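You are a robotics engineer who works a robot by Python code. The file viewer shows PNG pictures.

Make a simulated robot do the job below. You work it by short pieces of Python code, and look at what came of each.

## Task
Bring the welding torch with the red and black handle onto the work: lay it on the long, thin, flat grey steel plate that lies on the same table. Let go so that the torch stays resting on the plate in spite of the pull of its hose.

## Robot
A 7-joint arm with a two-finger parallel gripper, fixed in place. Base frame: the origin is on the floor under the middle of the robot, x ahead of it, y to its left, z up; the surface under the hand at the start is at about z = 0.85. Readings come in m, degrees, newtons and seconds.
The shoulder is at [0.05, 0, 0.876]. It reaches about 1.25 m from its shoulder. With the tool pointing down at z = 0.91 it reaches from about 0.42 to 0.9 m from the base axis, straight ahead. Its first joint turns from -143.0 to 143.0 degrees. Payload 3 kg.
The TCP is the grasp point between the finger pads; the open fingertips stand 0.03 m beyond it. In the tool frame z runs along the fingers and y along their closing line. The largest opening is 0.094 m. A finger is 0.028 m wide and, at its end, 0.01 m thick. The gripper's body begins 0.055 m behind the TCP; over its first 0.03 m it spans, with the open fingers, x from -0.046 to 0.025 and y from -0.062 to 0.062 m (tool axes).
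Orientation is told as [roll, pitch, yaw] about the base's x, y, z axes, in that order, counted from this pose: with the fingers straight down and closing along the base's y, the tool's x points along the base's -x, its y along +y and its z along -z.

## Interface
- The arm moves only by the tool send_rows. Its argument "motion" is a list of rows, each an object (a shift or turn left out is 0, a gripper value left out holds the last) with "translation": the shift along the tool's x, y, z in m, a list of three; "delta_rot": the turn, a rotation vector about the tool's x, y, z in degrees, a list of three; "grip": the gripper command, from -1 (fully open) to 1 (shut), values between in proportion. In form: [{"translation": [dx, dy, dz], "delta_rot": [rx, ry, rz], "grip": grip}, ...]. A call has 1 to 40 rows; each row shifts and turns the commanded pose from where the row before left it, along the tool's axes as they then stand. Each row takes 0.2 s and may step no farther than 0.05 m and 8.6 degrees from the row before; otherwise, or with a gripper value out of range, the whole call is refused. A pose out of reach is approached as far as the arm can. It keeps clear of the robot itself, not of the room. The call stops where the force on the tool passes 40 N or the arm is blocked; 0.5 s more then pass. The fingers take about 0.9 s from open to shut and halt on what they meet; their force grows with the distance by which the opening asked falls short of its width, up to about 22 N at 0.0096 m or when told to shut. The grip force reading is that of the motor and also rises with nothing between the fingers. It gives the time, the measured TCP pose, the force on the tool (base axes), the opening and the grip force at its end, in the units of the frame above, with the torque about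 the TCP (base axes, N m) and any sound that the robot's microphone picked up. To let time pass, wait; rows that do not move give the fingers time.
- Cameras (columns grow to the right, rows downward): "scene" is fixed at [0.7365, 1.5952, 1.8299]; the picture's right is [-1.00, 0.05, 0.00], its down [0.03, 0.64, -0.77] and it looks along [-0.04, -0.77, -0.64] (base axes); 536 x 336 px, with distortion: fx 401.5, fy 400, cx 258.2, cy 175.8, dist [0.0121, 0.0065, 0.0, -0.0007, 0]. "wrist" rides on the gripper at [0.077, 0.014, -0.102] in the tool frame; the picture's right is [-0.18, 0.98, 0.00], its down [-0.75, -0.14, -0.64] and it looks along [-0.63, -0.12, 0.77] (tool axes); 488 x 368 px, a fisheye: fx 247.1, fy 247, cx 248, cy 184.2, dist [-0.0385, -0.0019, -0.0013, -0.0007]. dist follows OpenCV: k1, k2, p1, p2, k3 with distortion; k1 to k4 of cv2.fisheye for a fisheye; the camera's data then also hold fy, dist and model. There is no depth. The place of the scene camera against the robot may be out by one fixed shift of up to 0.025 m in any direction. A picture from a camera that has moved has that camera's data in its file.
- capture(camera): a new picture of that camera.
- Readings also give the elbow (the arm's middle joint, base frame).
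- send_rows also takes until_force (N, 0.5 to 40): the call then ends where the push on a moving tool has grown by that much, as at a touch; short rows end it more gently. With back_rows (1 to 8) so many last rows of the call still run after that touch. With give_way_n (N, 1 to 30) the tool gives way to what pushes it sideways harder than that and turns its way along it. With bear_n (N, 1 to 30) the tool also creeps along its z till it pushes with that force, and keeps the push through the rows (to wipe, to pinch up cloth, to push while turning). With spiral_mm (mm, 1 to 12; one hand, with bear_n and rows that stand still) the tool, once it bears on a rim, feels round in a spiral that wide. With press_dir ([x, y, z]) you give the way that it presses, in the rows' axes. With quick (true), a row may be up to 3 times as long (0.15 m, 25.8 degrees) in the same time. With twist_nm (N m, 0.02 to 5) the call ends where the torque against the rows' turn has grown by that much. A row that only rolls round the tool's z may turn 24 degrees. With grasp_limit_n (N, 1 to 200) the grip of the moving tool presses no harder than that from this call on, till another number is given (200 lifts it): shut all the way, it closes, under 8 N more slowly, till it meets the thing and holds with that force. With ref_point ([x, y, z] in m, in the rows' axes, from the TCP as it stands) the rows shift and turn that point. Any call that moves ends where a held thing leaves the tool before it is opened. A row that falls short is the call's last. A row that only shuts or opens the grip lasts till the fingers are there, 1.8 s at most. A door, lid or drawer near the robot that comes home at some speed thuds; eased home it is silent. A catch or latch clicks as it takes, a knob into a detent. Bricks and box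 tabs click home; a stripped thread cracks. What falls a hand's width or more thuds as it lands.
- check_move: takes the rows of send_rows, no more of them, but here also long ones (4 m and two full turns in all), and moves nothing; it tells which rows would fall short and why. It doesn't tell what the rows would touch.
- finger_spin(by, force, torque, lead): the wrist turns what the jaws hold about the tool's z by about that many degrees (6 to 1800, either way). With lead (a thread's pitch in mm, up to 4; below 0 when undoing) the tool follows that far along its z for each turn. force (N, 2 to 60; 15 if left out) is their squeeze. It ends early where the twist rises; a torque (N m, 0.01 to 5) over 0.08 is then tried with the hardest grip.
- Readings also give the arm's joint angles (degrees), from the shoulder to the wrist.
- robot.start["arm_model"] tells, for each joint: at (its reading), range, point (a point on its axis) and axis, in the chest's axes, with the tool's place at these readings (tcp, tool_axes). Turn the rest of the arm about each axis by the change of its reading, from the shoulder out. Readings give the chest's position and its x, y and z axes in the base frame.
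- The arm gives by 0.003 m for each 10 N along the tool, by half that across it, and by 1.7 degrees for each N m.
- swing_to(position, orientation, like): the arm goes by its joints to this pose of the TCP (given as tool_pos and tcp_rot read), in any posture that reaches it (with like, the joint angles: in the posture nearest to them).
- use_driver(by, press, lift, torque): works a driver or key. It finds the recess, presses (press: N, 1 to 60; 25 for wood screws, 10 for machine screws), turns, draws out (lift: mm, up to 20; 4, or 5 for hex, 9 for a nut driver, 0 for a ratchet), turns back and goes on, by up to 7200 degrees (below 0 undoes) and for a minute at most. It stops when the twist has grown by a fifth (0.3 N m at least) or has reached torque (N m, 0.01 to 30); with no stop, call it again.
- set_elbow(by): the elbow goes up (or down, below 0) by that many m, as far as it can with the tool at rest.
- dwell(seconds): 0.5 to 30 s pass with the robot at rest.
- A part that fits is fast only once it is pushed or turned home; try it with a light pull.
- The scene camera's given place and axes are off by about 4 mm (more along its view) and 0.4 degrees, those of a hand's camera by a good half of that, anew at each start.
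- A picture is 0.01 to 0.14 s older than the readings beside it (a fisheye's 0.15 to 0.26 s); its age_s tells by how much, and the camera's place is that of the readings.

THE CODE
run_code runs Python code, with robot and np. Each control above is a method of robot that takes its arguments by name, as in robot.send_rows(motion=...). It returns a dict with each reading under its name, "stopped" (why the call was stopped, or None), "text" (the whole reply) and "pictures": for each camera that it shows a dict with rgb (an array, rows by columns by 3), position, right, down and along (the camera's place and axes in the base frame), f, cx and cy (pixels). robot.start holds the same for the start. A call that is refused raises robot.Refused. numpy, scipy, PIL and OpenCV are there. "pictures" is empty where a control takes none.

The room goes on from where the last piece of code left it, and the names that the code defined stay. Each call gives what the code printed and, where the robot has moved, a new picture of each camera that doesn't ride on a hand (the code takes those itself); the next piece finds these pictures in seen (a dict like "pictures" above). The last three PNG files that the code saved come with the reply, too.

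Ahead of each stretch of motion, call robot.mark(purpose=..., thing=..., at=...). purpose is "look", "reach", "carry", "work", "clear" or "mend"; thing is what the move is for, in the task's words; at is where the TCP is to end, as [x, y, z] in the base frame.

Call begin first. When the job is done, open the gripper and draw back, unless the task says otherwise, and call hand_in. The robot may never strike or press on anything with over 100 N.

Request:
begin()

```text
The code runs in /workdir/runs/start0.
t: 0.0
tool_pos: [0.6827, -0.0514, 1.0844]
tcp_rot: [-0.1, 0.0, 0.0]
wrist_force: [0.0, -0.2, 0.3]
wrist_torque: [0.01, -0.01, -0.01]
finger_gap: 0.0942
gripper_force: 0.0
joint angles: [6.6, 10.2, -1.4, 17.5, 2.5, 26.5, -5.6]
elbow: [0.4337, -0.0289, 1.4257]
chest position: [0.0003, 0.0003, 0.9605]
chest axes: [[1.0, -0.0002, -0.0001], [0.0002, 1.0, 0.0], [0.0001, 0.0, 1.0]]
at 0 s; pictures: scene
```

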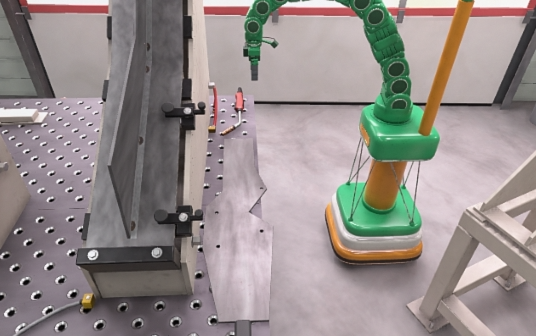

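```python
from PIL import Image
import cv2
print(robot.start.keys())
print(robot.start['arm_model'])
s=robot.capture(camera="scene"); w=robot.capture(camera="wrist")
S0=s['pictures']['scene']; W0=w['pictures']['wrist']
for p in (S0,W0): print({k:v for k,v in p.items() if k!='rgb'})
def save(p,name,box=None,k=3):
    im=Image.fromarray(p['rgb'])
    if box: im=im.crop(box)
    im=im.resize((int(im.width*k),int(im.height*k)),Image.BICUBIC); im.save(name)
save(S0,'s.png',None,3); save(S0,'sc.png',(180,70,300,190),8); save(W0,'w.png',None,3)
```

```text
dict_keys(['stopped', 'text', 't', 'tool_pos', 'tcp_rot', 'wrist_force', 'wrist_torque', 'finger_gap', 'gripper_force', 'joint angles', 'elbow', 'chest position', 'chest axes', 'pictures', 'arm_model'])
{'at': [6.59, 10.18, -1.45, 17.45, 2.54, 26.54, -5.56], 'range': [[-141.0, 141.0], [-24.0, 37.0], [-36.0, 36.0], [-17.0, 37.0], [-164.0, 164.0], [-39.0, 39.0], [-172.0, 172.0]], 'point': [[0.0499, 0.0, -0.0848], [0.0925, -0.0049, 0.1575], [0.1753, -0.0124, 0.2984], [0.433, -0.0281, 0.4675], [0.5131, -0.0359, 0.4528], [0.6823, -0.0524, 0.3181], [0.6823, -0.0524, 0.2581]], 'axis': [[0.0001, 0.0, -1.0], [0.3442, 2.9802, 0.0001], [1.7115, -0.1977, -1.0158], [0.3563, 3.9803, -0.1742], [0.9791, -0.0955, -0.1798], [0.2913, 2.9858, 0.0002], [0.0003, 0.0, -1.0]], 'slides': [False, False, False, False, False, False, False], 'tcp': [0.6823, -0.0524, 0.1231], 'tool_axes': [[-1.0, 0.0002, -0.0003], [0.0002, 1.0, 0.0], [0.0003, 0.0, -1.0]]}
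{'position': array([0.7365, 1.5952, 1.8299]), 'right': array([-0.9988,  0.0496,  0.    ]), 'down': array([ 0.0317,  0.6381, -0.7693]), 'along': array([-0.0382, -0.7684, -0.6389]), 'f': 401.5, 'cx': 258.2, 'cy': 175.8, 'fy': 400.0, 'dist': array([ 0.0121,  0.0065,  0.    , -0.0007,  0.    ]), 'model': 'radial', 'age_s': 0.103}
{'position': array([ 0.6062, -0.0377,  1.1865]), 'right': array([ 0.1822,  0.9832, -0.    ]), 'down': array([ 0.7546, -0.1398,  0.641 ]), 'along': array([ 0.6303, -0.1168, -0.7675]), 'f': 247.1, 'cx': 248.0, 'cy': 184.2, 'fy': 247.0, 'dist': array([-0.0385, -0.0019, -0.0013, -0.0007]), 'model': 'fisheye', 'age_s': 0.181}
at 0 s; pictures: s.png, sc.png, w.png
```

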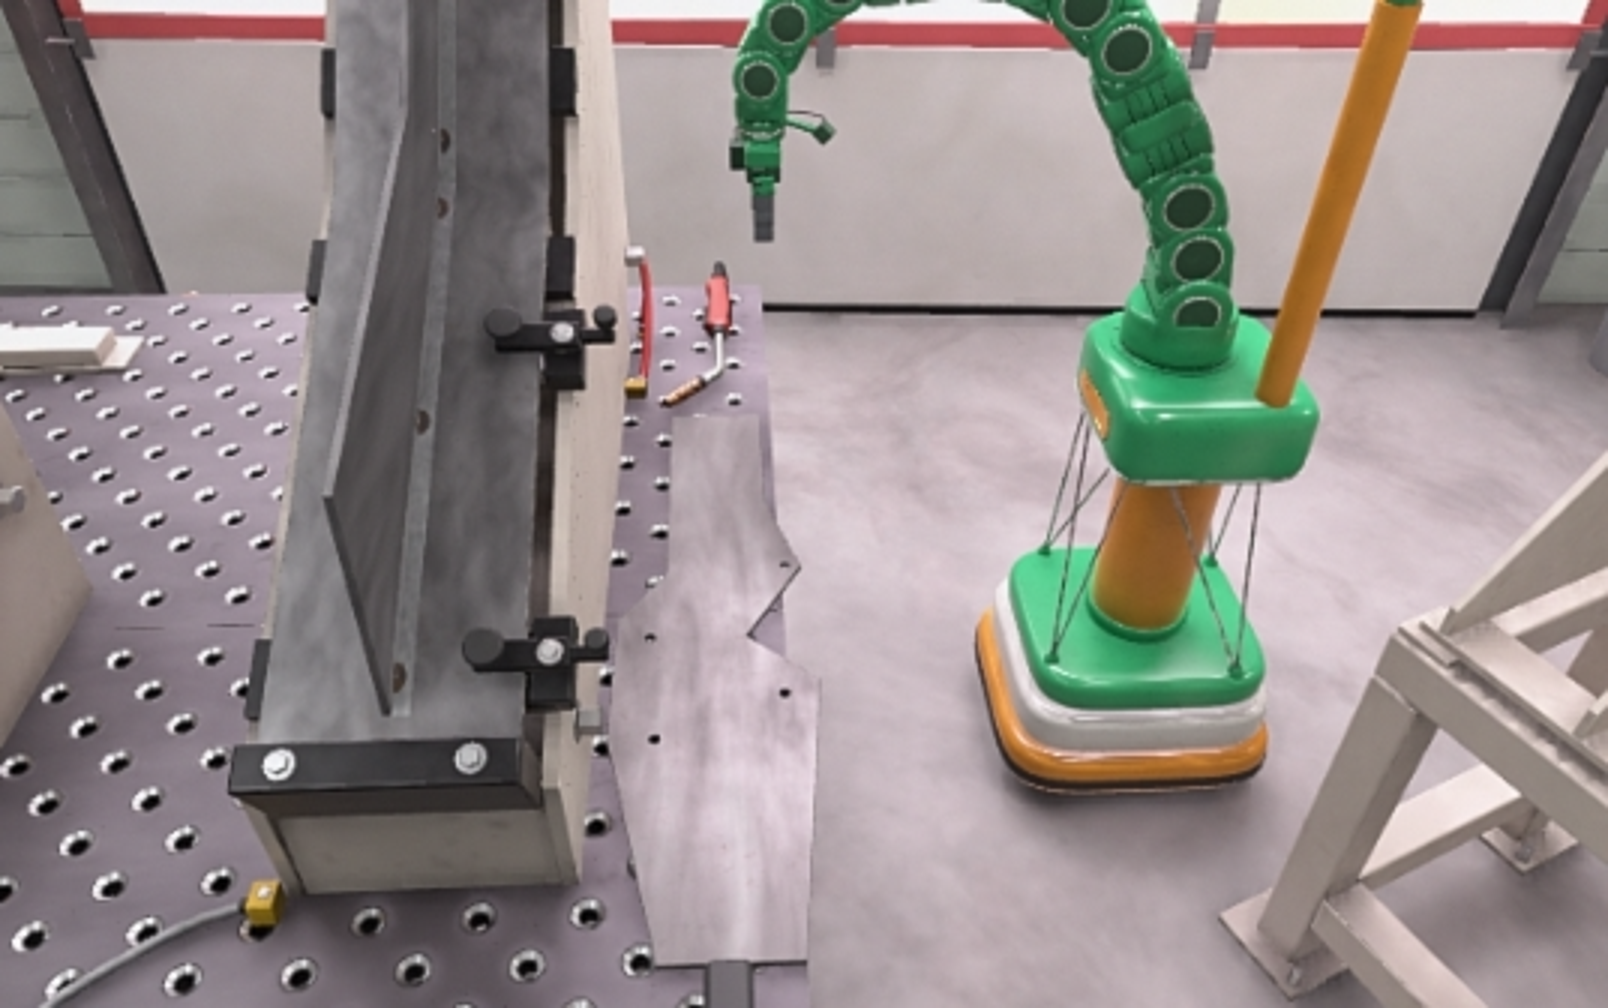

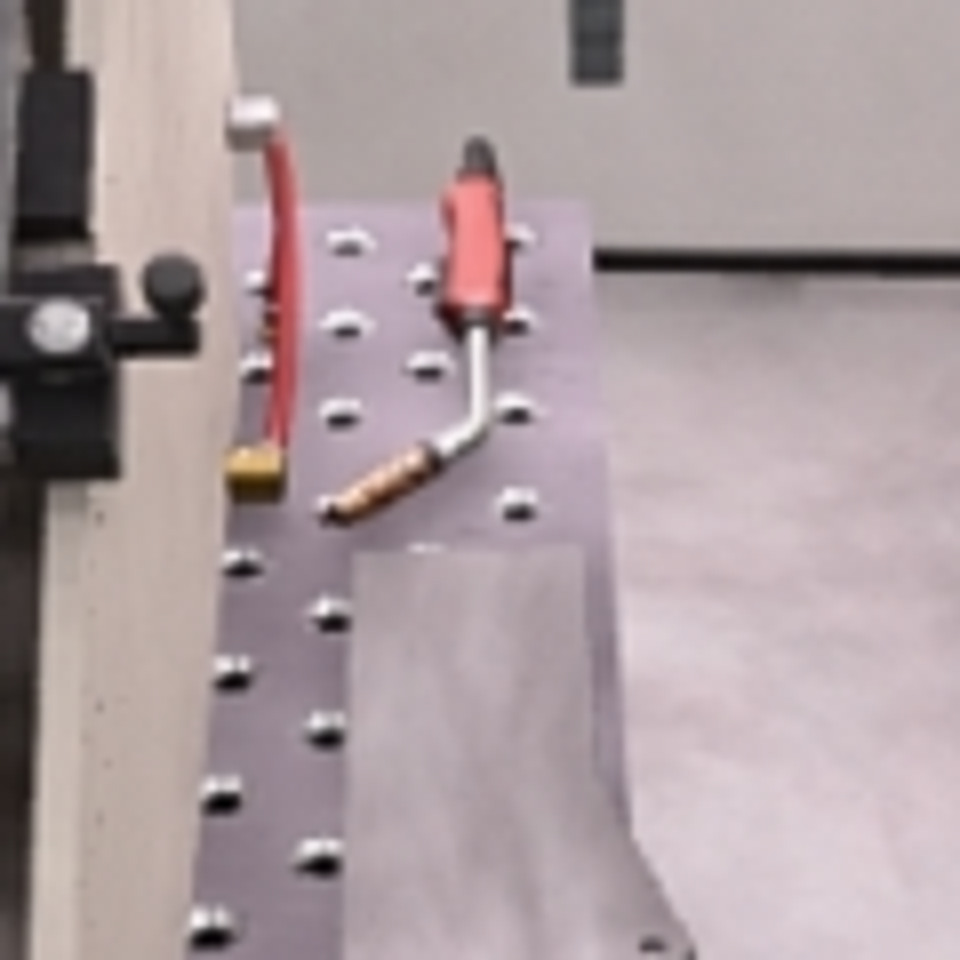

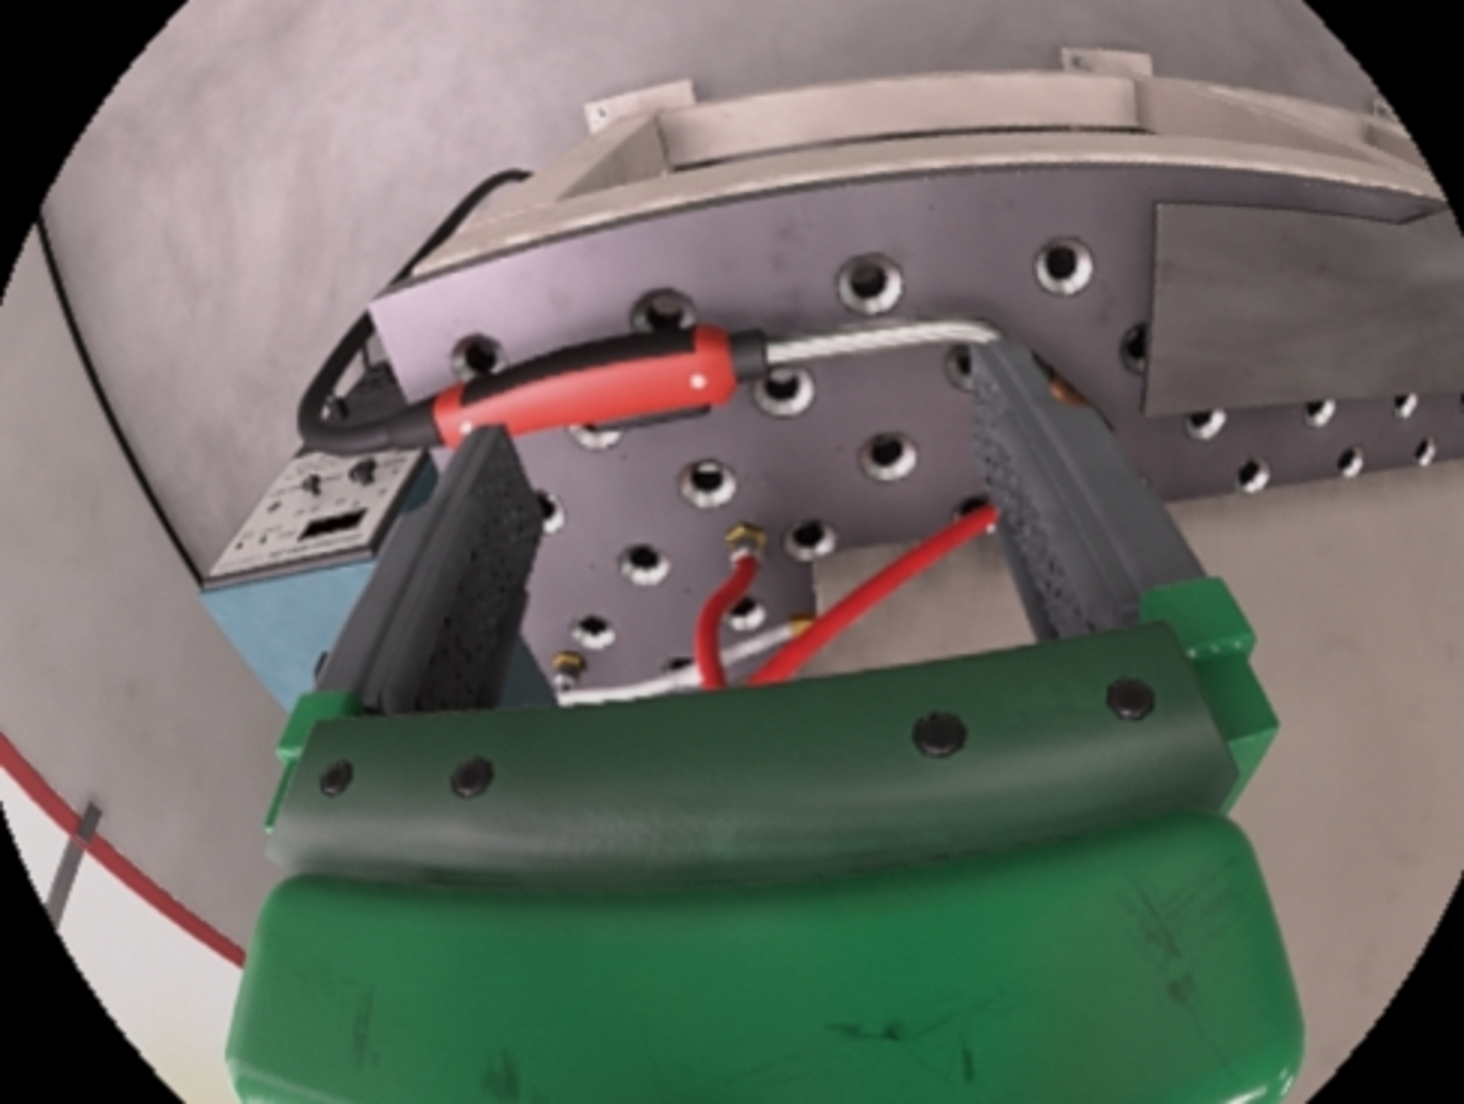

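```python
def K(p): return np.array([[p['f'],0,p['cx']],[0,p['fy'],p['cy']],[0,0,1.]])
def Rm(p): return np.array([p['right'],p['down'],p['along']]).T
def ray(p,u,v):
    pt=np.array([[[u,v]]],float)
    if p['model']=='fisheye': n=cv2.fisheye.undistortPoints(pt,K(p),np.array(p['dist'],float))[0,0]
    else: n=cv2.undistortPoints(pt,K(p),np.array(p['dist'],float))[0,0]
    d=Rm(p)@np.array([n[0],n[1],1]); return np.array(p['position']),d/np.linalg.norm(d)
def onz(p,u,v,z):
    o,d=ray(p,u,v); return o+d*(z-o[2])/d[2]
def proj(p,X):
    X=np.atleast_2d(X).astype(float); c=(X-p['position'])@Rm(p)
    if p['model']=='fisheye':
        r=np.hypot(c[:,0],c[:,1]); th=np.arctan2(r,c[:,2]); k=p['dist']
        td=th*(1+k[0]*th**2+k[1]*th**4+k[2]*th**6+k[3]*th**8)
        return np.c_[p['f']*td*c[:,0]/r+p['cx'],p['fy']*td*c[:,1]/r+p['cy']]
    return cv2.projectPoints(c,np.zeros(3),np.zeros(3),K(p),np.array(p['dist'],float))[0][:,0]
def tri(*obs):
    A=np.zeros((3,3));b=np.zeros(3);rs=[ray(*o) for o in obs]
    for o,d in rs:
        M=np.eye(3)-np.outer(d,d);A+=M;b+=M@o
    X=np.linalg.solve(A,b); return X.round(4),[round(float(np.linalg.norm(np.cross(X-o,d))),4) for o,d in rs]
def sc(x,y): return (S0,180+(x+.5)/8-.5,70+(y+.5)/8-.5)
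def wr(x,y,p=None): return (p or W0,(x+.5)/3-.5,(y+.5)/3-.5)
print('table corner',tri(sc(588,203),wr(369,301)))
print('plate corner near',tri(sc(583,548),wr(1158,204)))
print('plate corner far',tri(sc(354,552),wr(1146,415)))
print('hole',tri(sc(518,505),wr(1063,266)))
print('hole',tri(sc(514,408),wr(869,284)))
print('hole',tri(sc(514,322),wr(663,314)))
print('hole',tri(sc(343,412),wr(887,455)))
print('hole',tri(sc(346,324),wr(708,483)))
print('neck start',tri(sc(479,325),wr(767,349)))
print('neck bend',tri(sc(480,425),wr(965,330)))
print('handle rear',tri(sc(478,183),wr(438,420)))
print('hose',tri(sc(478,150),wr(385,436)))
def top(p,z,name,xr=(0.55,1.0),yr=(-0.45,0.45),res=0.0007):
    ys=np.arange(yr[0],yr[1],res); xs=np.arange(xr[0],xr[1],res)
    Y,X=np.meshgrid(ys,xs); P=np.c_[X.ravel(),Y.ravel(),np.full(X.size,z)]
    uv=proj(p,P).astype(np.float32).reshape(*X.shape,2)
    im=cv2.remap(p['rgb'],uv[...,0],uv[...,1],cv2.INTER_CUBIC)
    for x in np.arange(np.ceil(xr[0]*20)/20,xr[1],0.05):
        r=int((x-xr[0])/res); cv2.line(im,(0,r),(im.shape[1],r),(0,255,255),1); cv2.putText(im,'%.2f'%x,(0,r-2),0,0.45,(255,255,0))
    for y in np.arange(np.ceil(yr[0]*20)/20,yr[1],0.05):
        c=int((y-yr[0])/res); cv2.line(im,(c,0),(c,im.shape[0]),(0,255,255),1); cv2.putText(im,'%.2f'%y,(c+2,12),0,0.45,(255,255,0))
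    Image.fromarray(im).save(name)
top(W0,0.85,'tw.png'); top(S0,0.85,'ts.png',xr=(0.5,1.05),yr=(-0.45,1.15),res=0.001)
```

```text
table corner (array([ 0.6763, -0.2561,  0.8358]), [0.0059, 0.0059])
plate corner near (array([0.6932, 0.1567, 0.8485]), [0.0033, 0.0033])
plate corner far (array([0.8169, 0.1558, 0.851 ]), [0.0043, 0.0043])
hole (array([0.7275, 0.103 , 0.8424]), [0.0038, 0.0038])
hole (array([0.7276, 0.0011, 0.8423]), [0.004, 0.004])
hole (array([ 0.7259, -0.1008,  0.8402]), [0.0047, 0.0047])
hole (array([0.8263, 0.0012, 0.8441]), [0.0049, 0.0049])
hole (array([ 0.8265, -0.0986,  0.8446]), [0.0053, 0.0053])
neck start (array([ 0.7452, -0.0528,  0.8661]), [0.0029, 0.0029])
neck bend (array([0.7489, 0.0441, 0.8594]), [0.0058, 0.0058])
handle rear (array([ 0.7442, -0.2238,  0.8692]), [0.0043, 0.0043])
hose (array([ 0.7431, -0.2549,  0.8757]), [0.0038, 0.0038])
at 0 s; pictures: tw.png, ts.png
```

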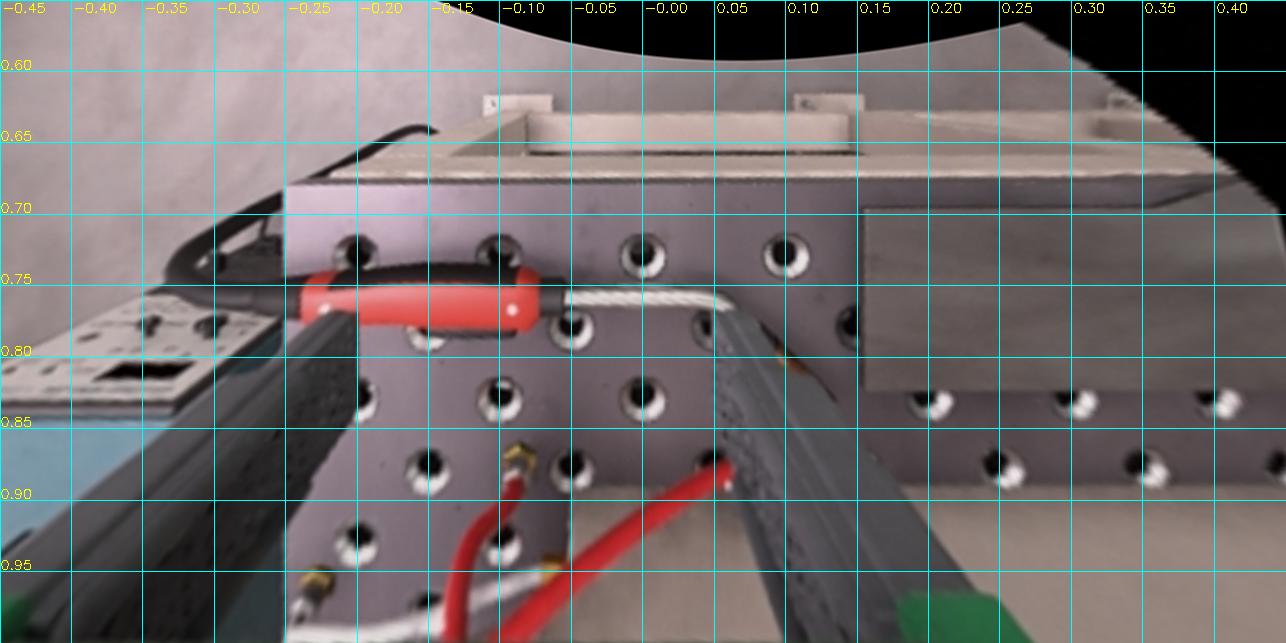

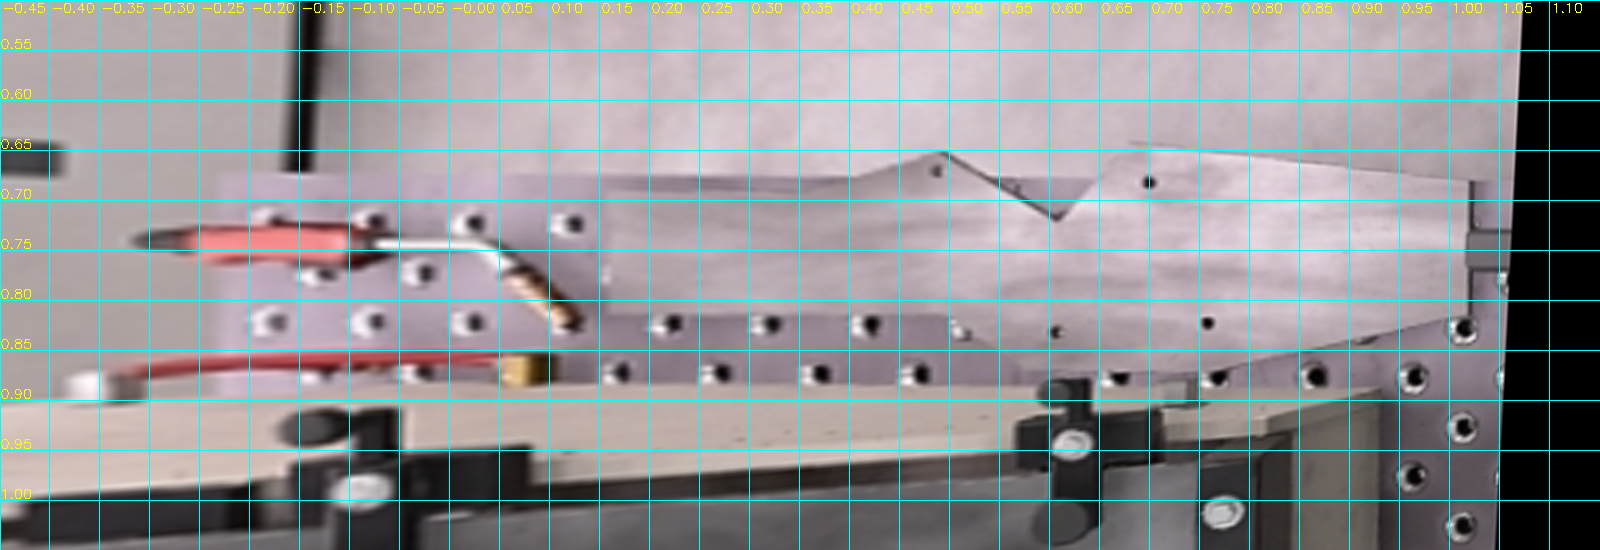

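```python
def avg(cam,n=6):
    ps=[robot.capture(camera=cam)['pictures'][cam] for _ in range(n)]
    p=dict(ps[-1]); p['rgb']=np.mean([q['rgb'].astype(float) for q in ps],0).round().astype(np.uint8); return p
def gam(p,g=0.6):
    q=dict(p); q['rgb']=(255*(p['rgb']/255.)**g).astype(np.uint8); return q
W0=avg('wrist'); S0=avg('scene')
save(gam(W0),'a.png',(90,90,290,170),8)
save(gam(W0),'b.png',(50,40,200,220),6)
top(gam(W0),0.869,'tw.png',xr=(0.66,0.86),yr=(-0.34,0.14),res=0.0003)
```

```text
at 0 s; pictures: a.png, b.png, tw.png
```

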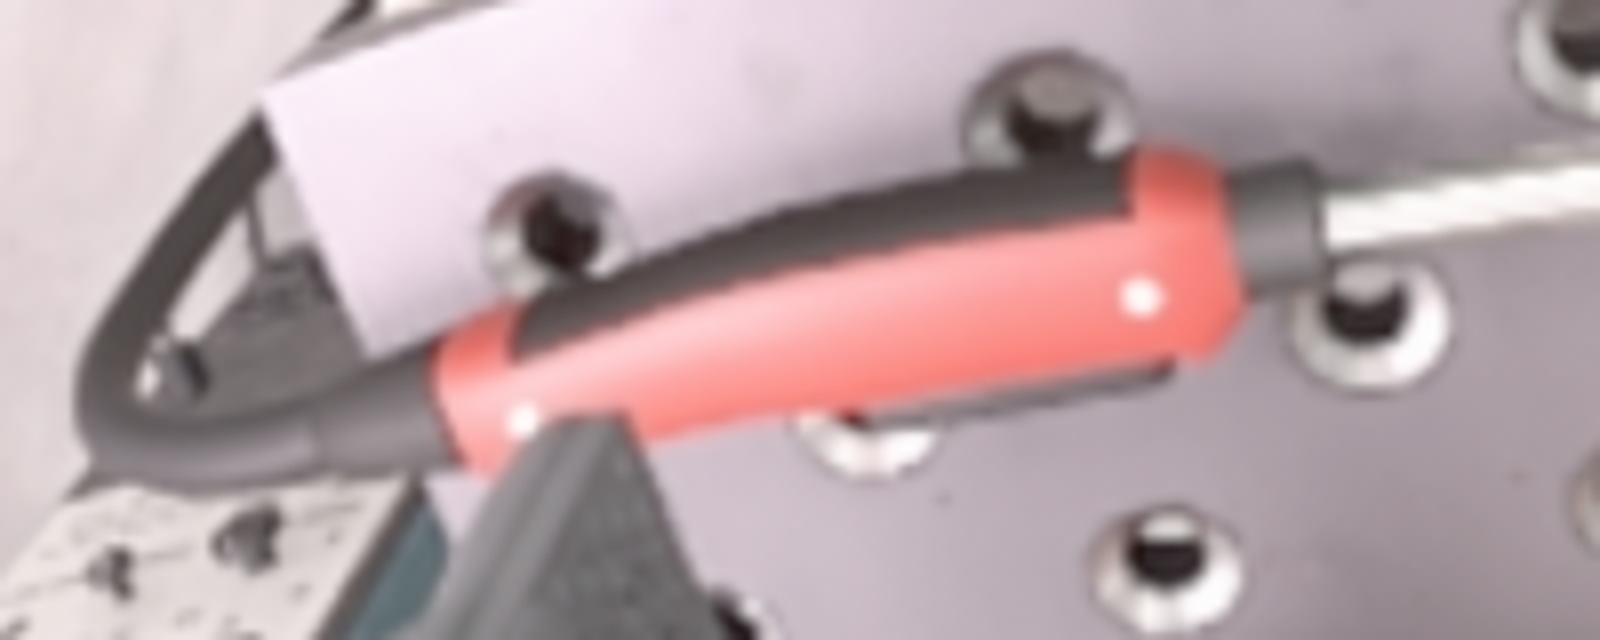

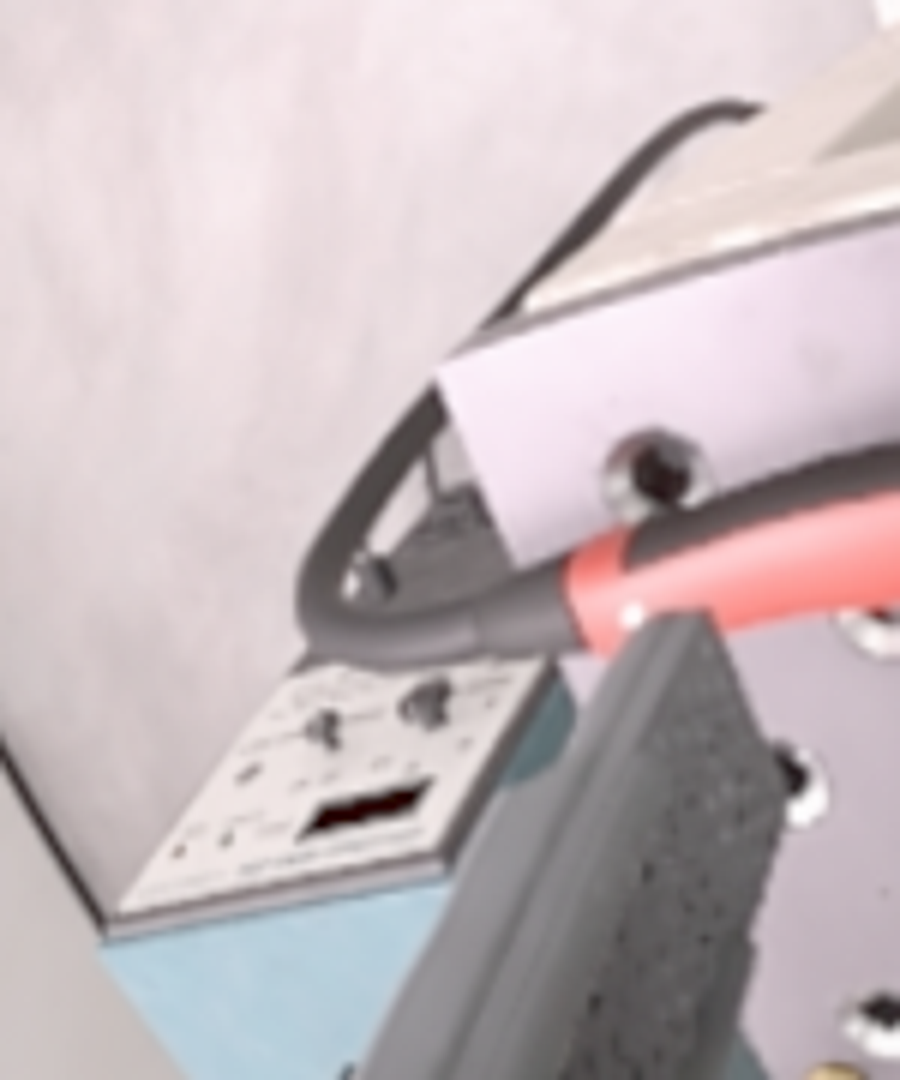

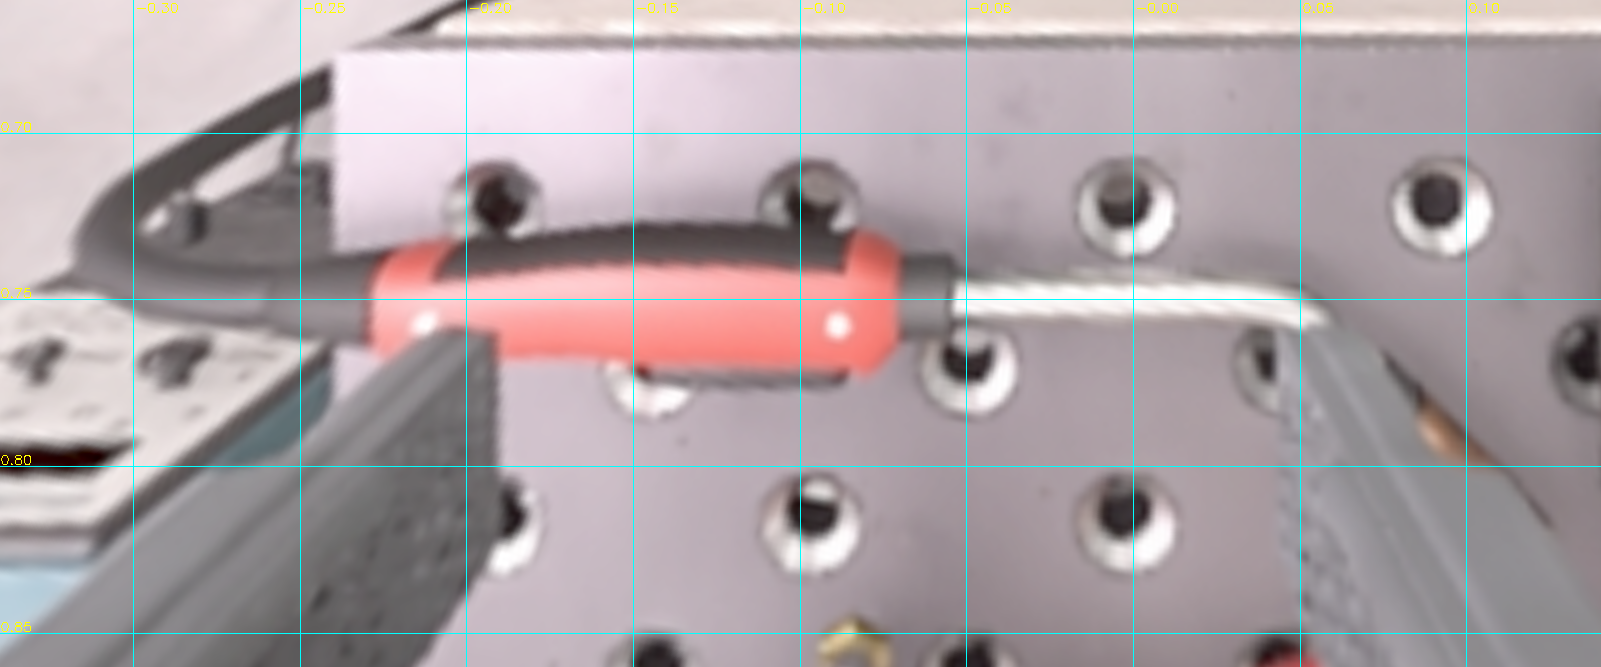

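```python
from scipy.spatial.transform import Rotation as Ro, Slerp
R0=np.diag([-1.,1,-1])
def Rof(rpy): return Ro.from_euler('xyz',rpy,degrees=True).as_matrix()@R0
def rows_from(poses,p,R,grip=None):
    rows=[]
    for i,(q,Q) in enumerate(poses):
        r={'translation':(R.T@(q-p)).tolist(),'delta_rot':Ro.from_matrix(R.T@Q).as_rotvec(degrees=True).tolist()}
        if grip is not None: r['grip']=float(grip[i] if hasattr(grip,'__len__') else grip)
        rows.append(r); p,R=q,Q
    return rows
def ease(n,a=0.25):
    t=(np.arange(n)+.5)/n; v=np.minimum(1,np.minimum(t,1-t)/a); return np.cumsum(v)/v.sum()
def line(p,R,q,Q,n,a=0.25):
    sl=Slerp([0,1],Ro.from_matrix([R,Q]))
    return [(p+(q-p)*s,sl(min(s,1)).as_matrix()) for s in ease(n,a)]
cp=np.array(robot.start['tool_pos']); cR=Rof(robot.start['tcp_rot'])
q=np.array([0.749,-0.175,0.965]); Q=Rof([0,0,-90])
rows=rows_from(line(cp,cR,q,Q,15),cp,cR,-1)
# check the whole plan first
plan=[(q,Q),(np.array([0.749,-0.175,0.884]),Q),(np.array([0.749,-0.15,0.94]),Q),(np.array([0.749,0.1,0.94]),Q),(np.array([0.749,0.33,0.94]),Q),(np.array([0.749,0.33,0.885]),Q),(np.array([0.72,0.33,1.06]),Q)]
print(robot.check_move(motion=rows_from(plan,cp,cR))['text'])
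c=robot.check_move(motion=rows); print(c['text'])
```

```text
every row is in reach
every row is in reach
at 0 s; pictures: scene
```

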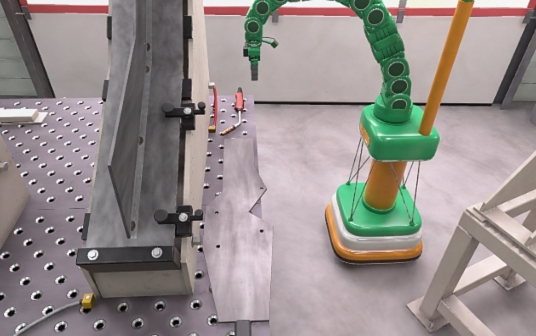

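```python
robot.mark(purpose="reach",thing="welding torch with the red and black handle",at=[0.749,-0.175,0.884])
r=robot.send_rows(motion=rows); print(r['text']); cp,cR=q,Q
W1=avg('wrist'); S1=avg('scene',3)
save(gam(W1,0.8),'w.png',None,3); save(S1,'sc.png',(180,40,300,160),8)
top(gam(W1),0.868,'tw.png',xr=(0.66,0.86),yr=(-0.34,0.14),res=0.0003)
```

```text
t: 3.5
tool_pos: [0.7498, -0.1752, 0.964]
tcp_rot: [0.2, 0.2, -90.1]
wrist_force: [-0.1, 0.1, 0.9]
wrist_torque: [0.01, -0.06, -0.01]
finger_gap: 0.0942
gripper_force: 0.0
joint angles: [21.0, 15.8, -5.4, 14.5, 7.7, 24.7, 74.8]
elbow: [0.5156, -0.1118, 1.33]
joints allow a turn about the tool's z of: [90.0, -250.0]
chest position: [0.0003, 0.0003, 0.9605]
chest axes: [[1.0, -0.0002, -0.0001], [0.0002, 1.0, 0.0], [0.0001, 0.0, 1.0]]
at 4 s; pictures: scene, w.png, sc.png, tw.png
```

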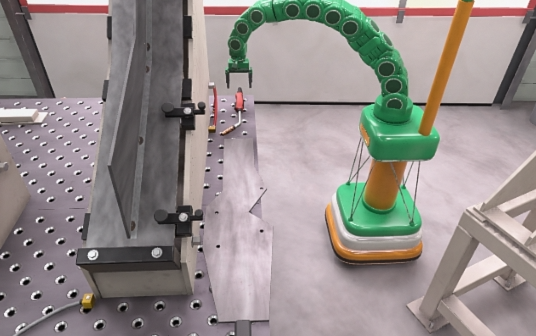

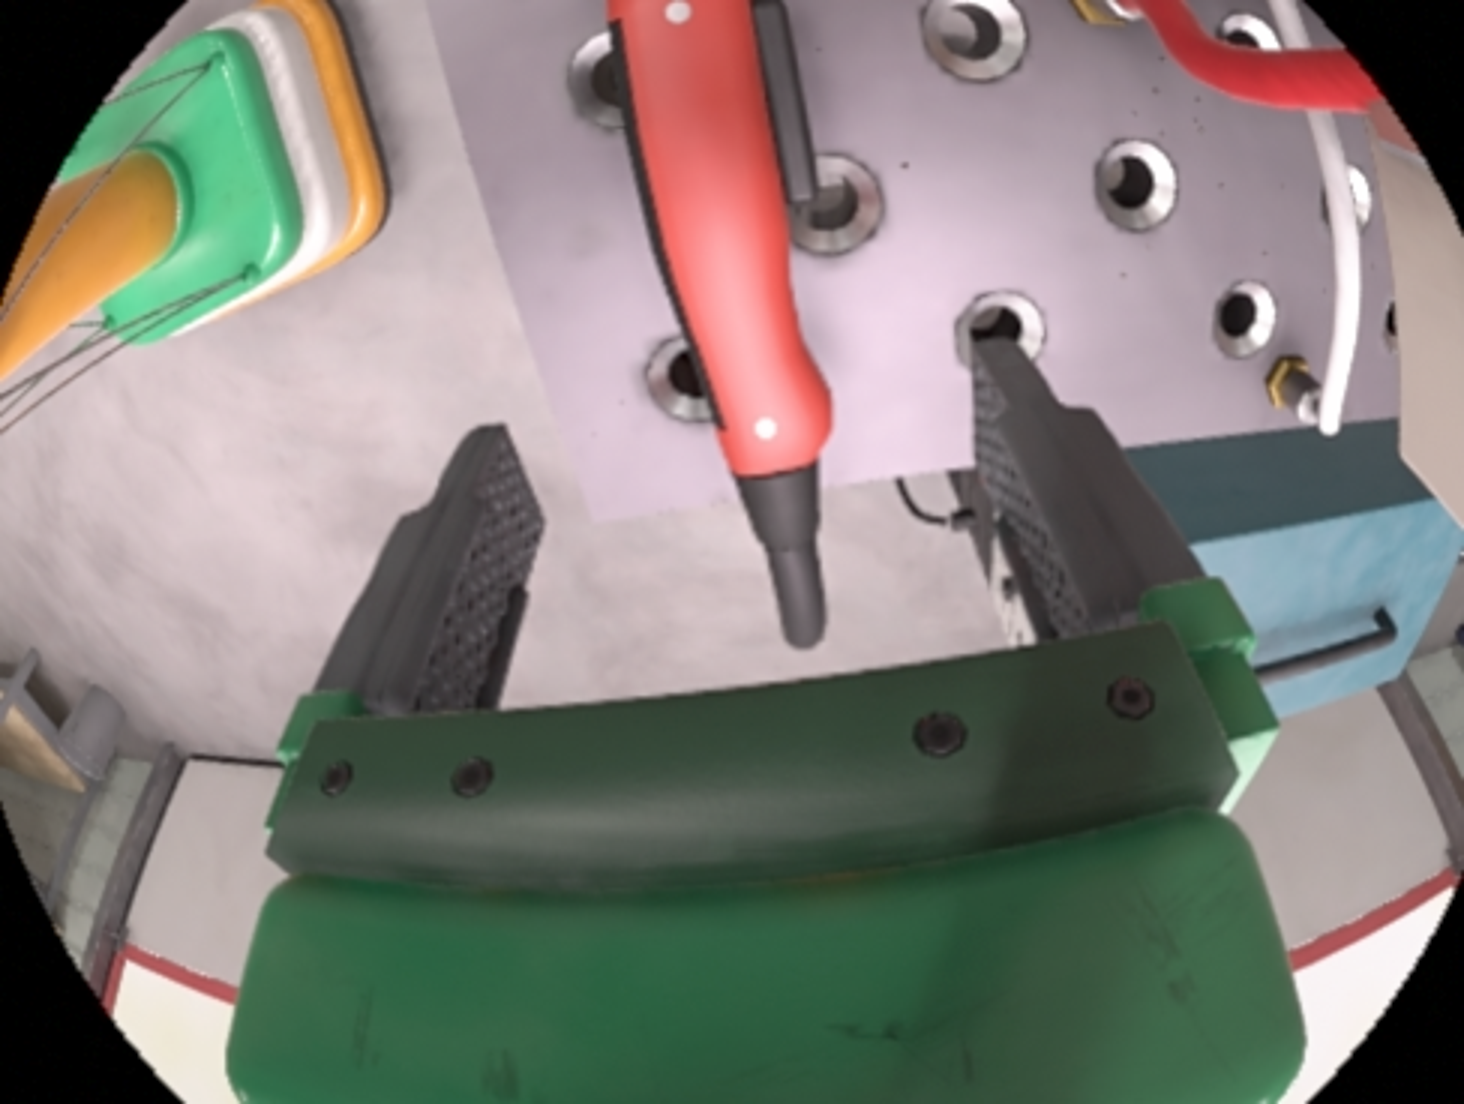

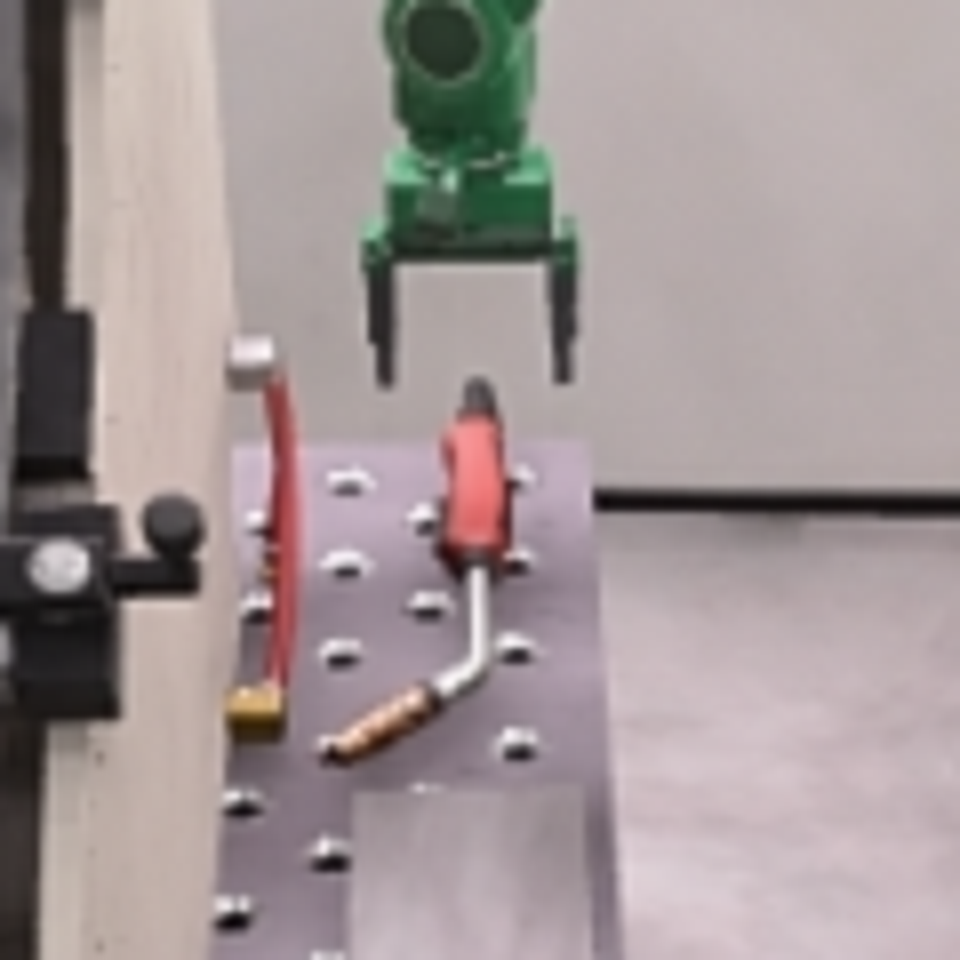

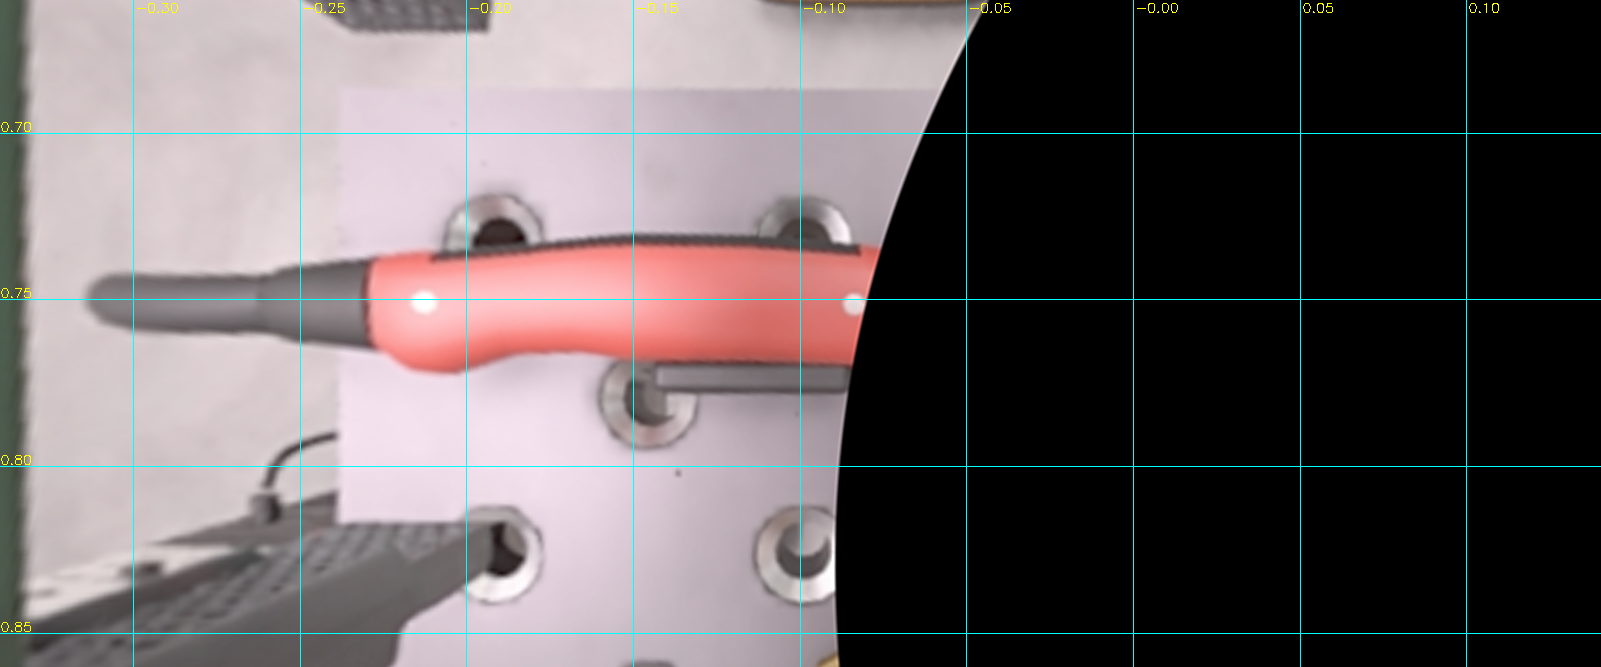

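```python
print('rear screw',tri(wr(466,428),wr(765,428,W1)))
print('front screw',tri(wr(698,381),wr(678,12,W1)))
print('corner',tri(wr(369,303),wr(594,521,W1)))
print('hole',tri(wr(708,483),wr(975,33,W1)))
print('hole',tri(wr(643,565),wr(1136,184,W1)))
print('hole',tri(wr(593,632),wr(1245,318,W1)))
for z in (0.868,0.875): print('trigger end',onz(*wr(803,203,W1),z))
top(W1,0.85,'tw.png',xr=(0.64,1.0),yr=(-0.34,0.0),res=0.0004)
```

```text
rear screw (array([ 0.7514, -0.2058,  0.8809]), [0.0003, 0.0003])
front screw (array([ 0.7519, -0.0858,  0.8816]), [0.0008, 0.0008])
corner (array([ 0.6799, -0.2497,  0.8506]), [0.0, 0.0])
hole (array([ 0.8334, -0.1003,  0.844 ]), [0.0006, 0.0006])
hole (array([ 0.8848, -0.1518,  0.8447]), [0.0011, 0.0011])
hole (array([ 0.9437, -0.2066,  0.8365]), [0.0003, 0.0003])
trigger end [ 0.77295485 -0.14404871  0.868     ]
trigger end [ 0.77268653 -0.14243809  0.875     ]
at 4 s; pictures: tw.png
```

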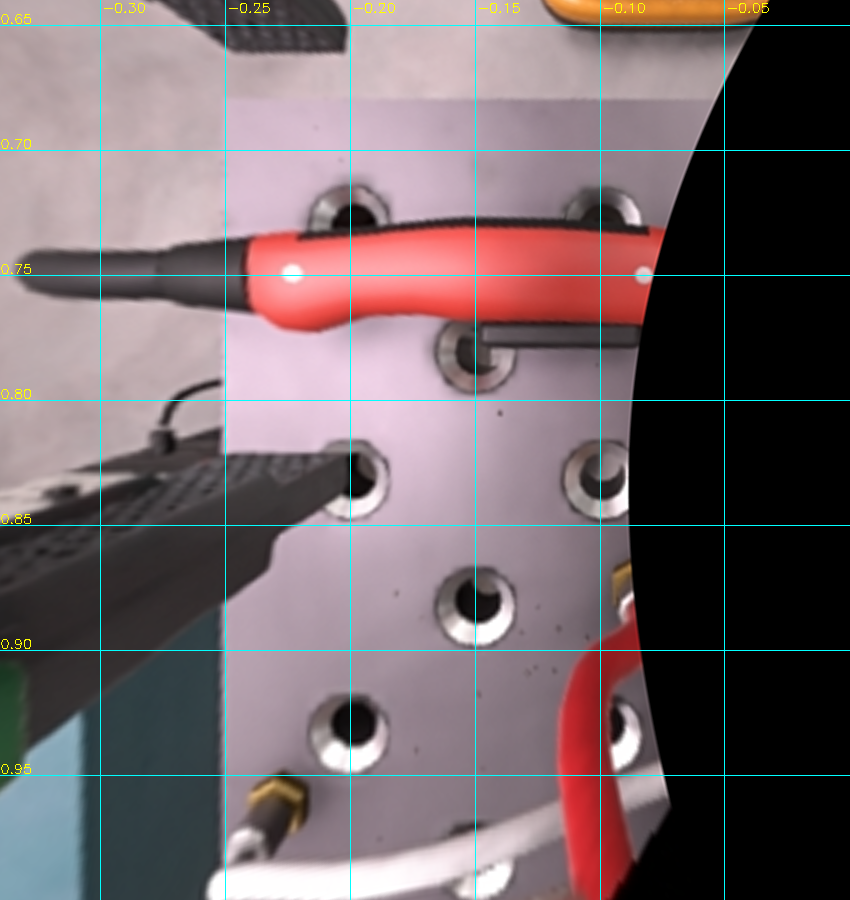

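```python
q=np.array([0.7485,-0.168,0.8848])
robot.mark(purpose="reach",thing="welding torch with the red and black handle",at=q.tolist())
rows=rows_from(line(cp,cR,q,cR,7,0.35),cp,cR,np.linspace(-0.9,-0.4,7))
r=robot.send_rows(motion=rows); print(r['text']); cp=q
W2=avg('wrist',3); save(gam(W2,0.8),'w0.png',None,2.5)
if not r['stopped'] and np.linalg.norm(r['wrist_force'])<4:
    F0=np.array(r['wrist_force']);T0=np.array(r['wrist_torque'])
    r=robot.send_rows(motion=[{'grip':1}]); print(r['text'])
    W3=avg('wrist',3); save(gam(W3,0.8),'w.png',None,2.5)
```

```text
t: 5.4
tool_pos: [0.7475, -0.1696, 0.8846]
tcp_rot: [0.2, 0.3, -90.1]
wrist_force: [-0.1, 0.3, -0.2]
wrist_torque: [0.03, -0.01, -0.02]
finger_gap: 0.0658
gripper_force: 0.1
joint angles: [20.2, 17.1, -5.5, 16.3, 8.1, 21.1, 74.8]
elbow: [0.535, -0.1114, 1.2857]
joints allow a turn about the tool's z of: [90.0, -250.0]
chest position: [0.0003, 0.0003, 0.9605]
chest axes: [[1.0, -0.0002, -0.0001], [0.0002, 1.0, 0.0], [0.0001, 0.0, 1.0]]
t: 6.5
tool_pos: [0.7476, -0.1696, 0.8843]
tcp_rot: [0.2, 0.3, -90.1]
wrist_force: [-1.1, 0.7, 1.4]
mean force: [-0.7, 0.07, 0.25]
wrist_torque: [-0.06, 0.03, 0.01]
finger_gap: 0.0355
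gripper_force: 21.4
joint angles: [20.2, 17.1, -5.5, 16.2, 8.1, 21.1, 74.8]
elbow: [0.535, -0.1114, 1.2857]
joints allow a turn about the tool's z of: [90.0, -250.0]
chest position: [0.0003, 0.0003, 0.9605]
chest axes: [[1.0, -0.0002, -0.0001], [0.0002, 1.0, 0.0], [0.0001, 0.0, 1.0]]
at 6 s; pictures: scene, w0.png, w.png
```

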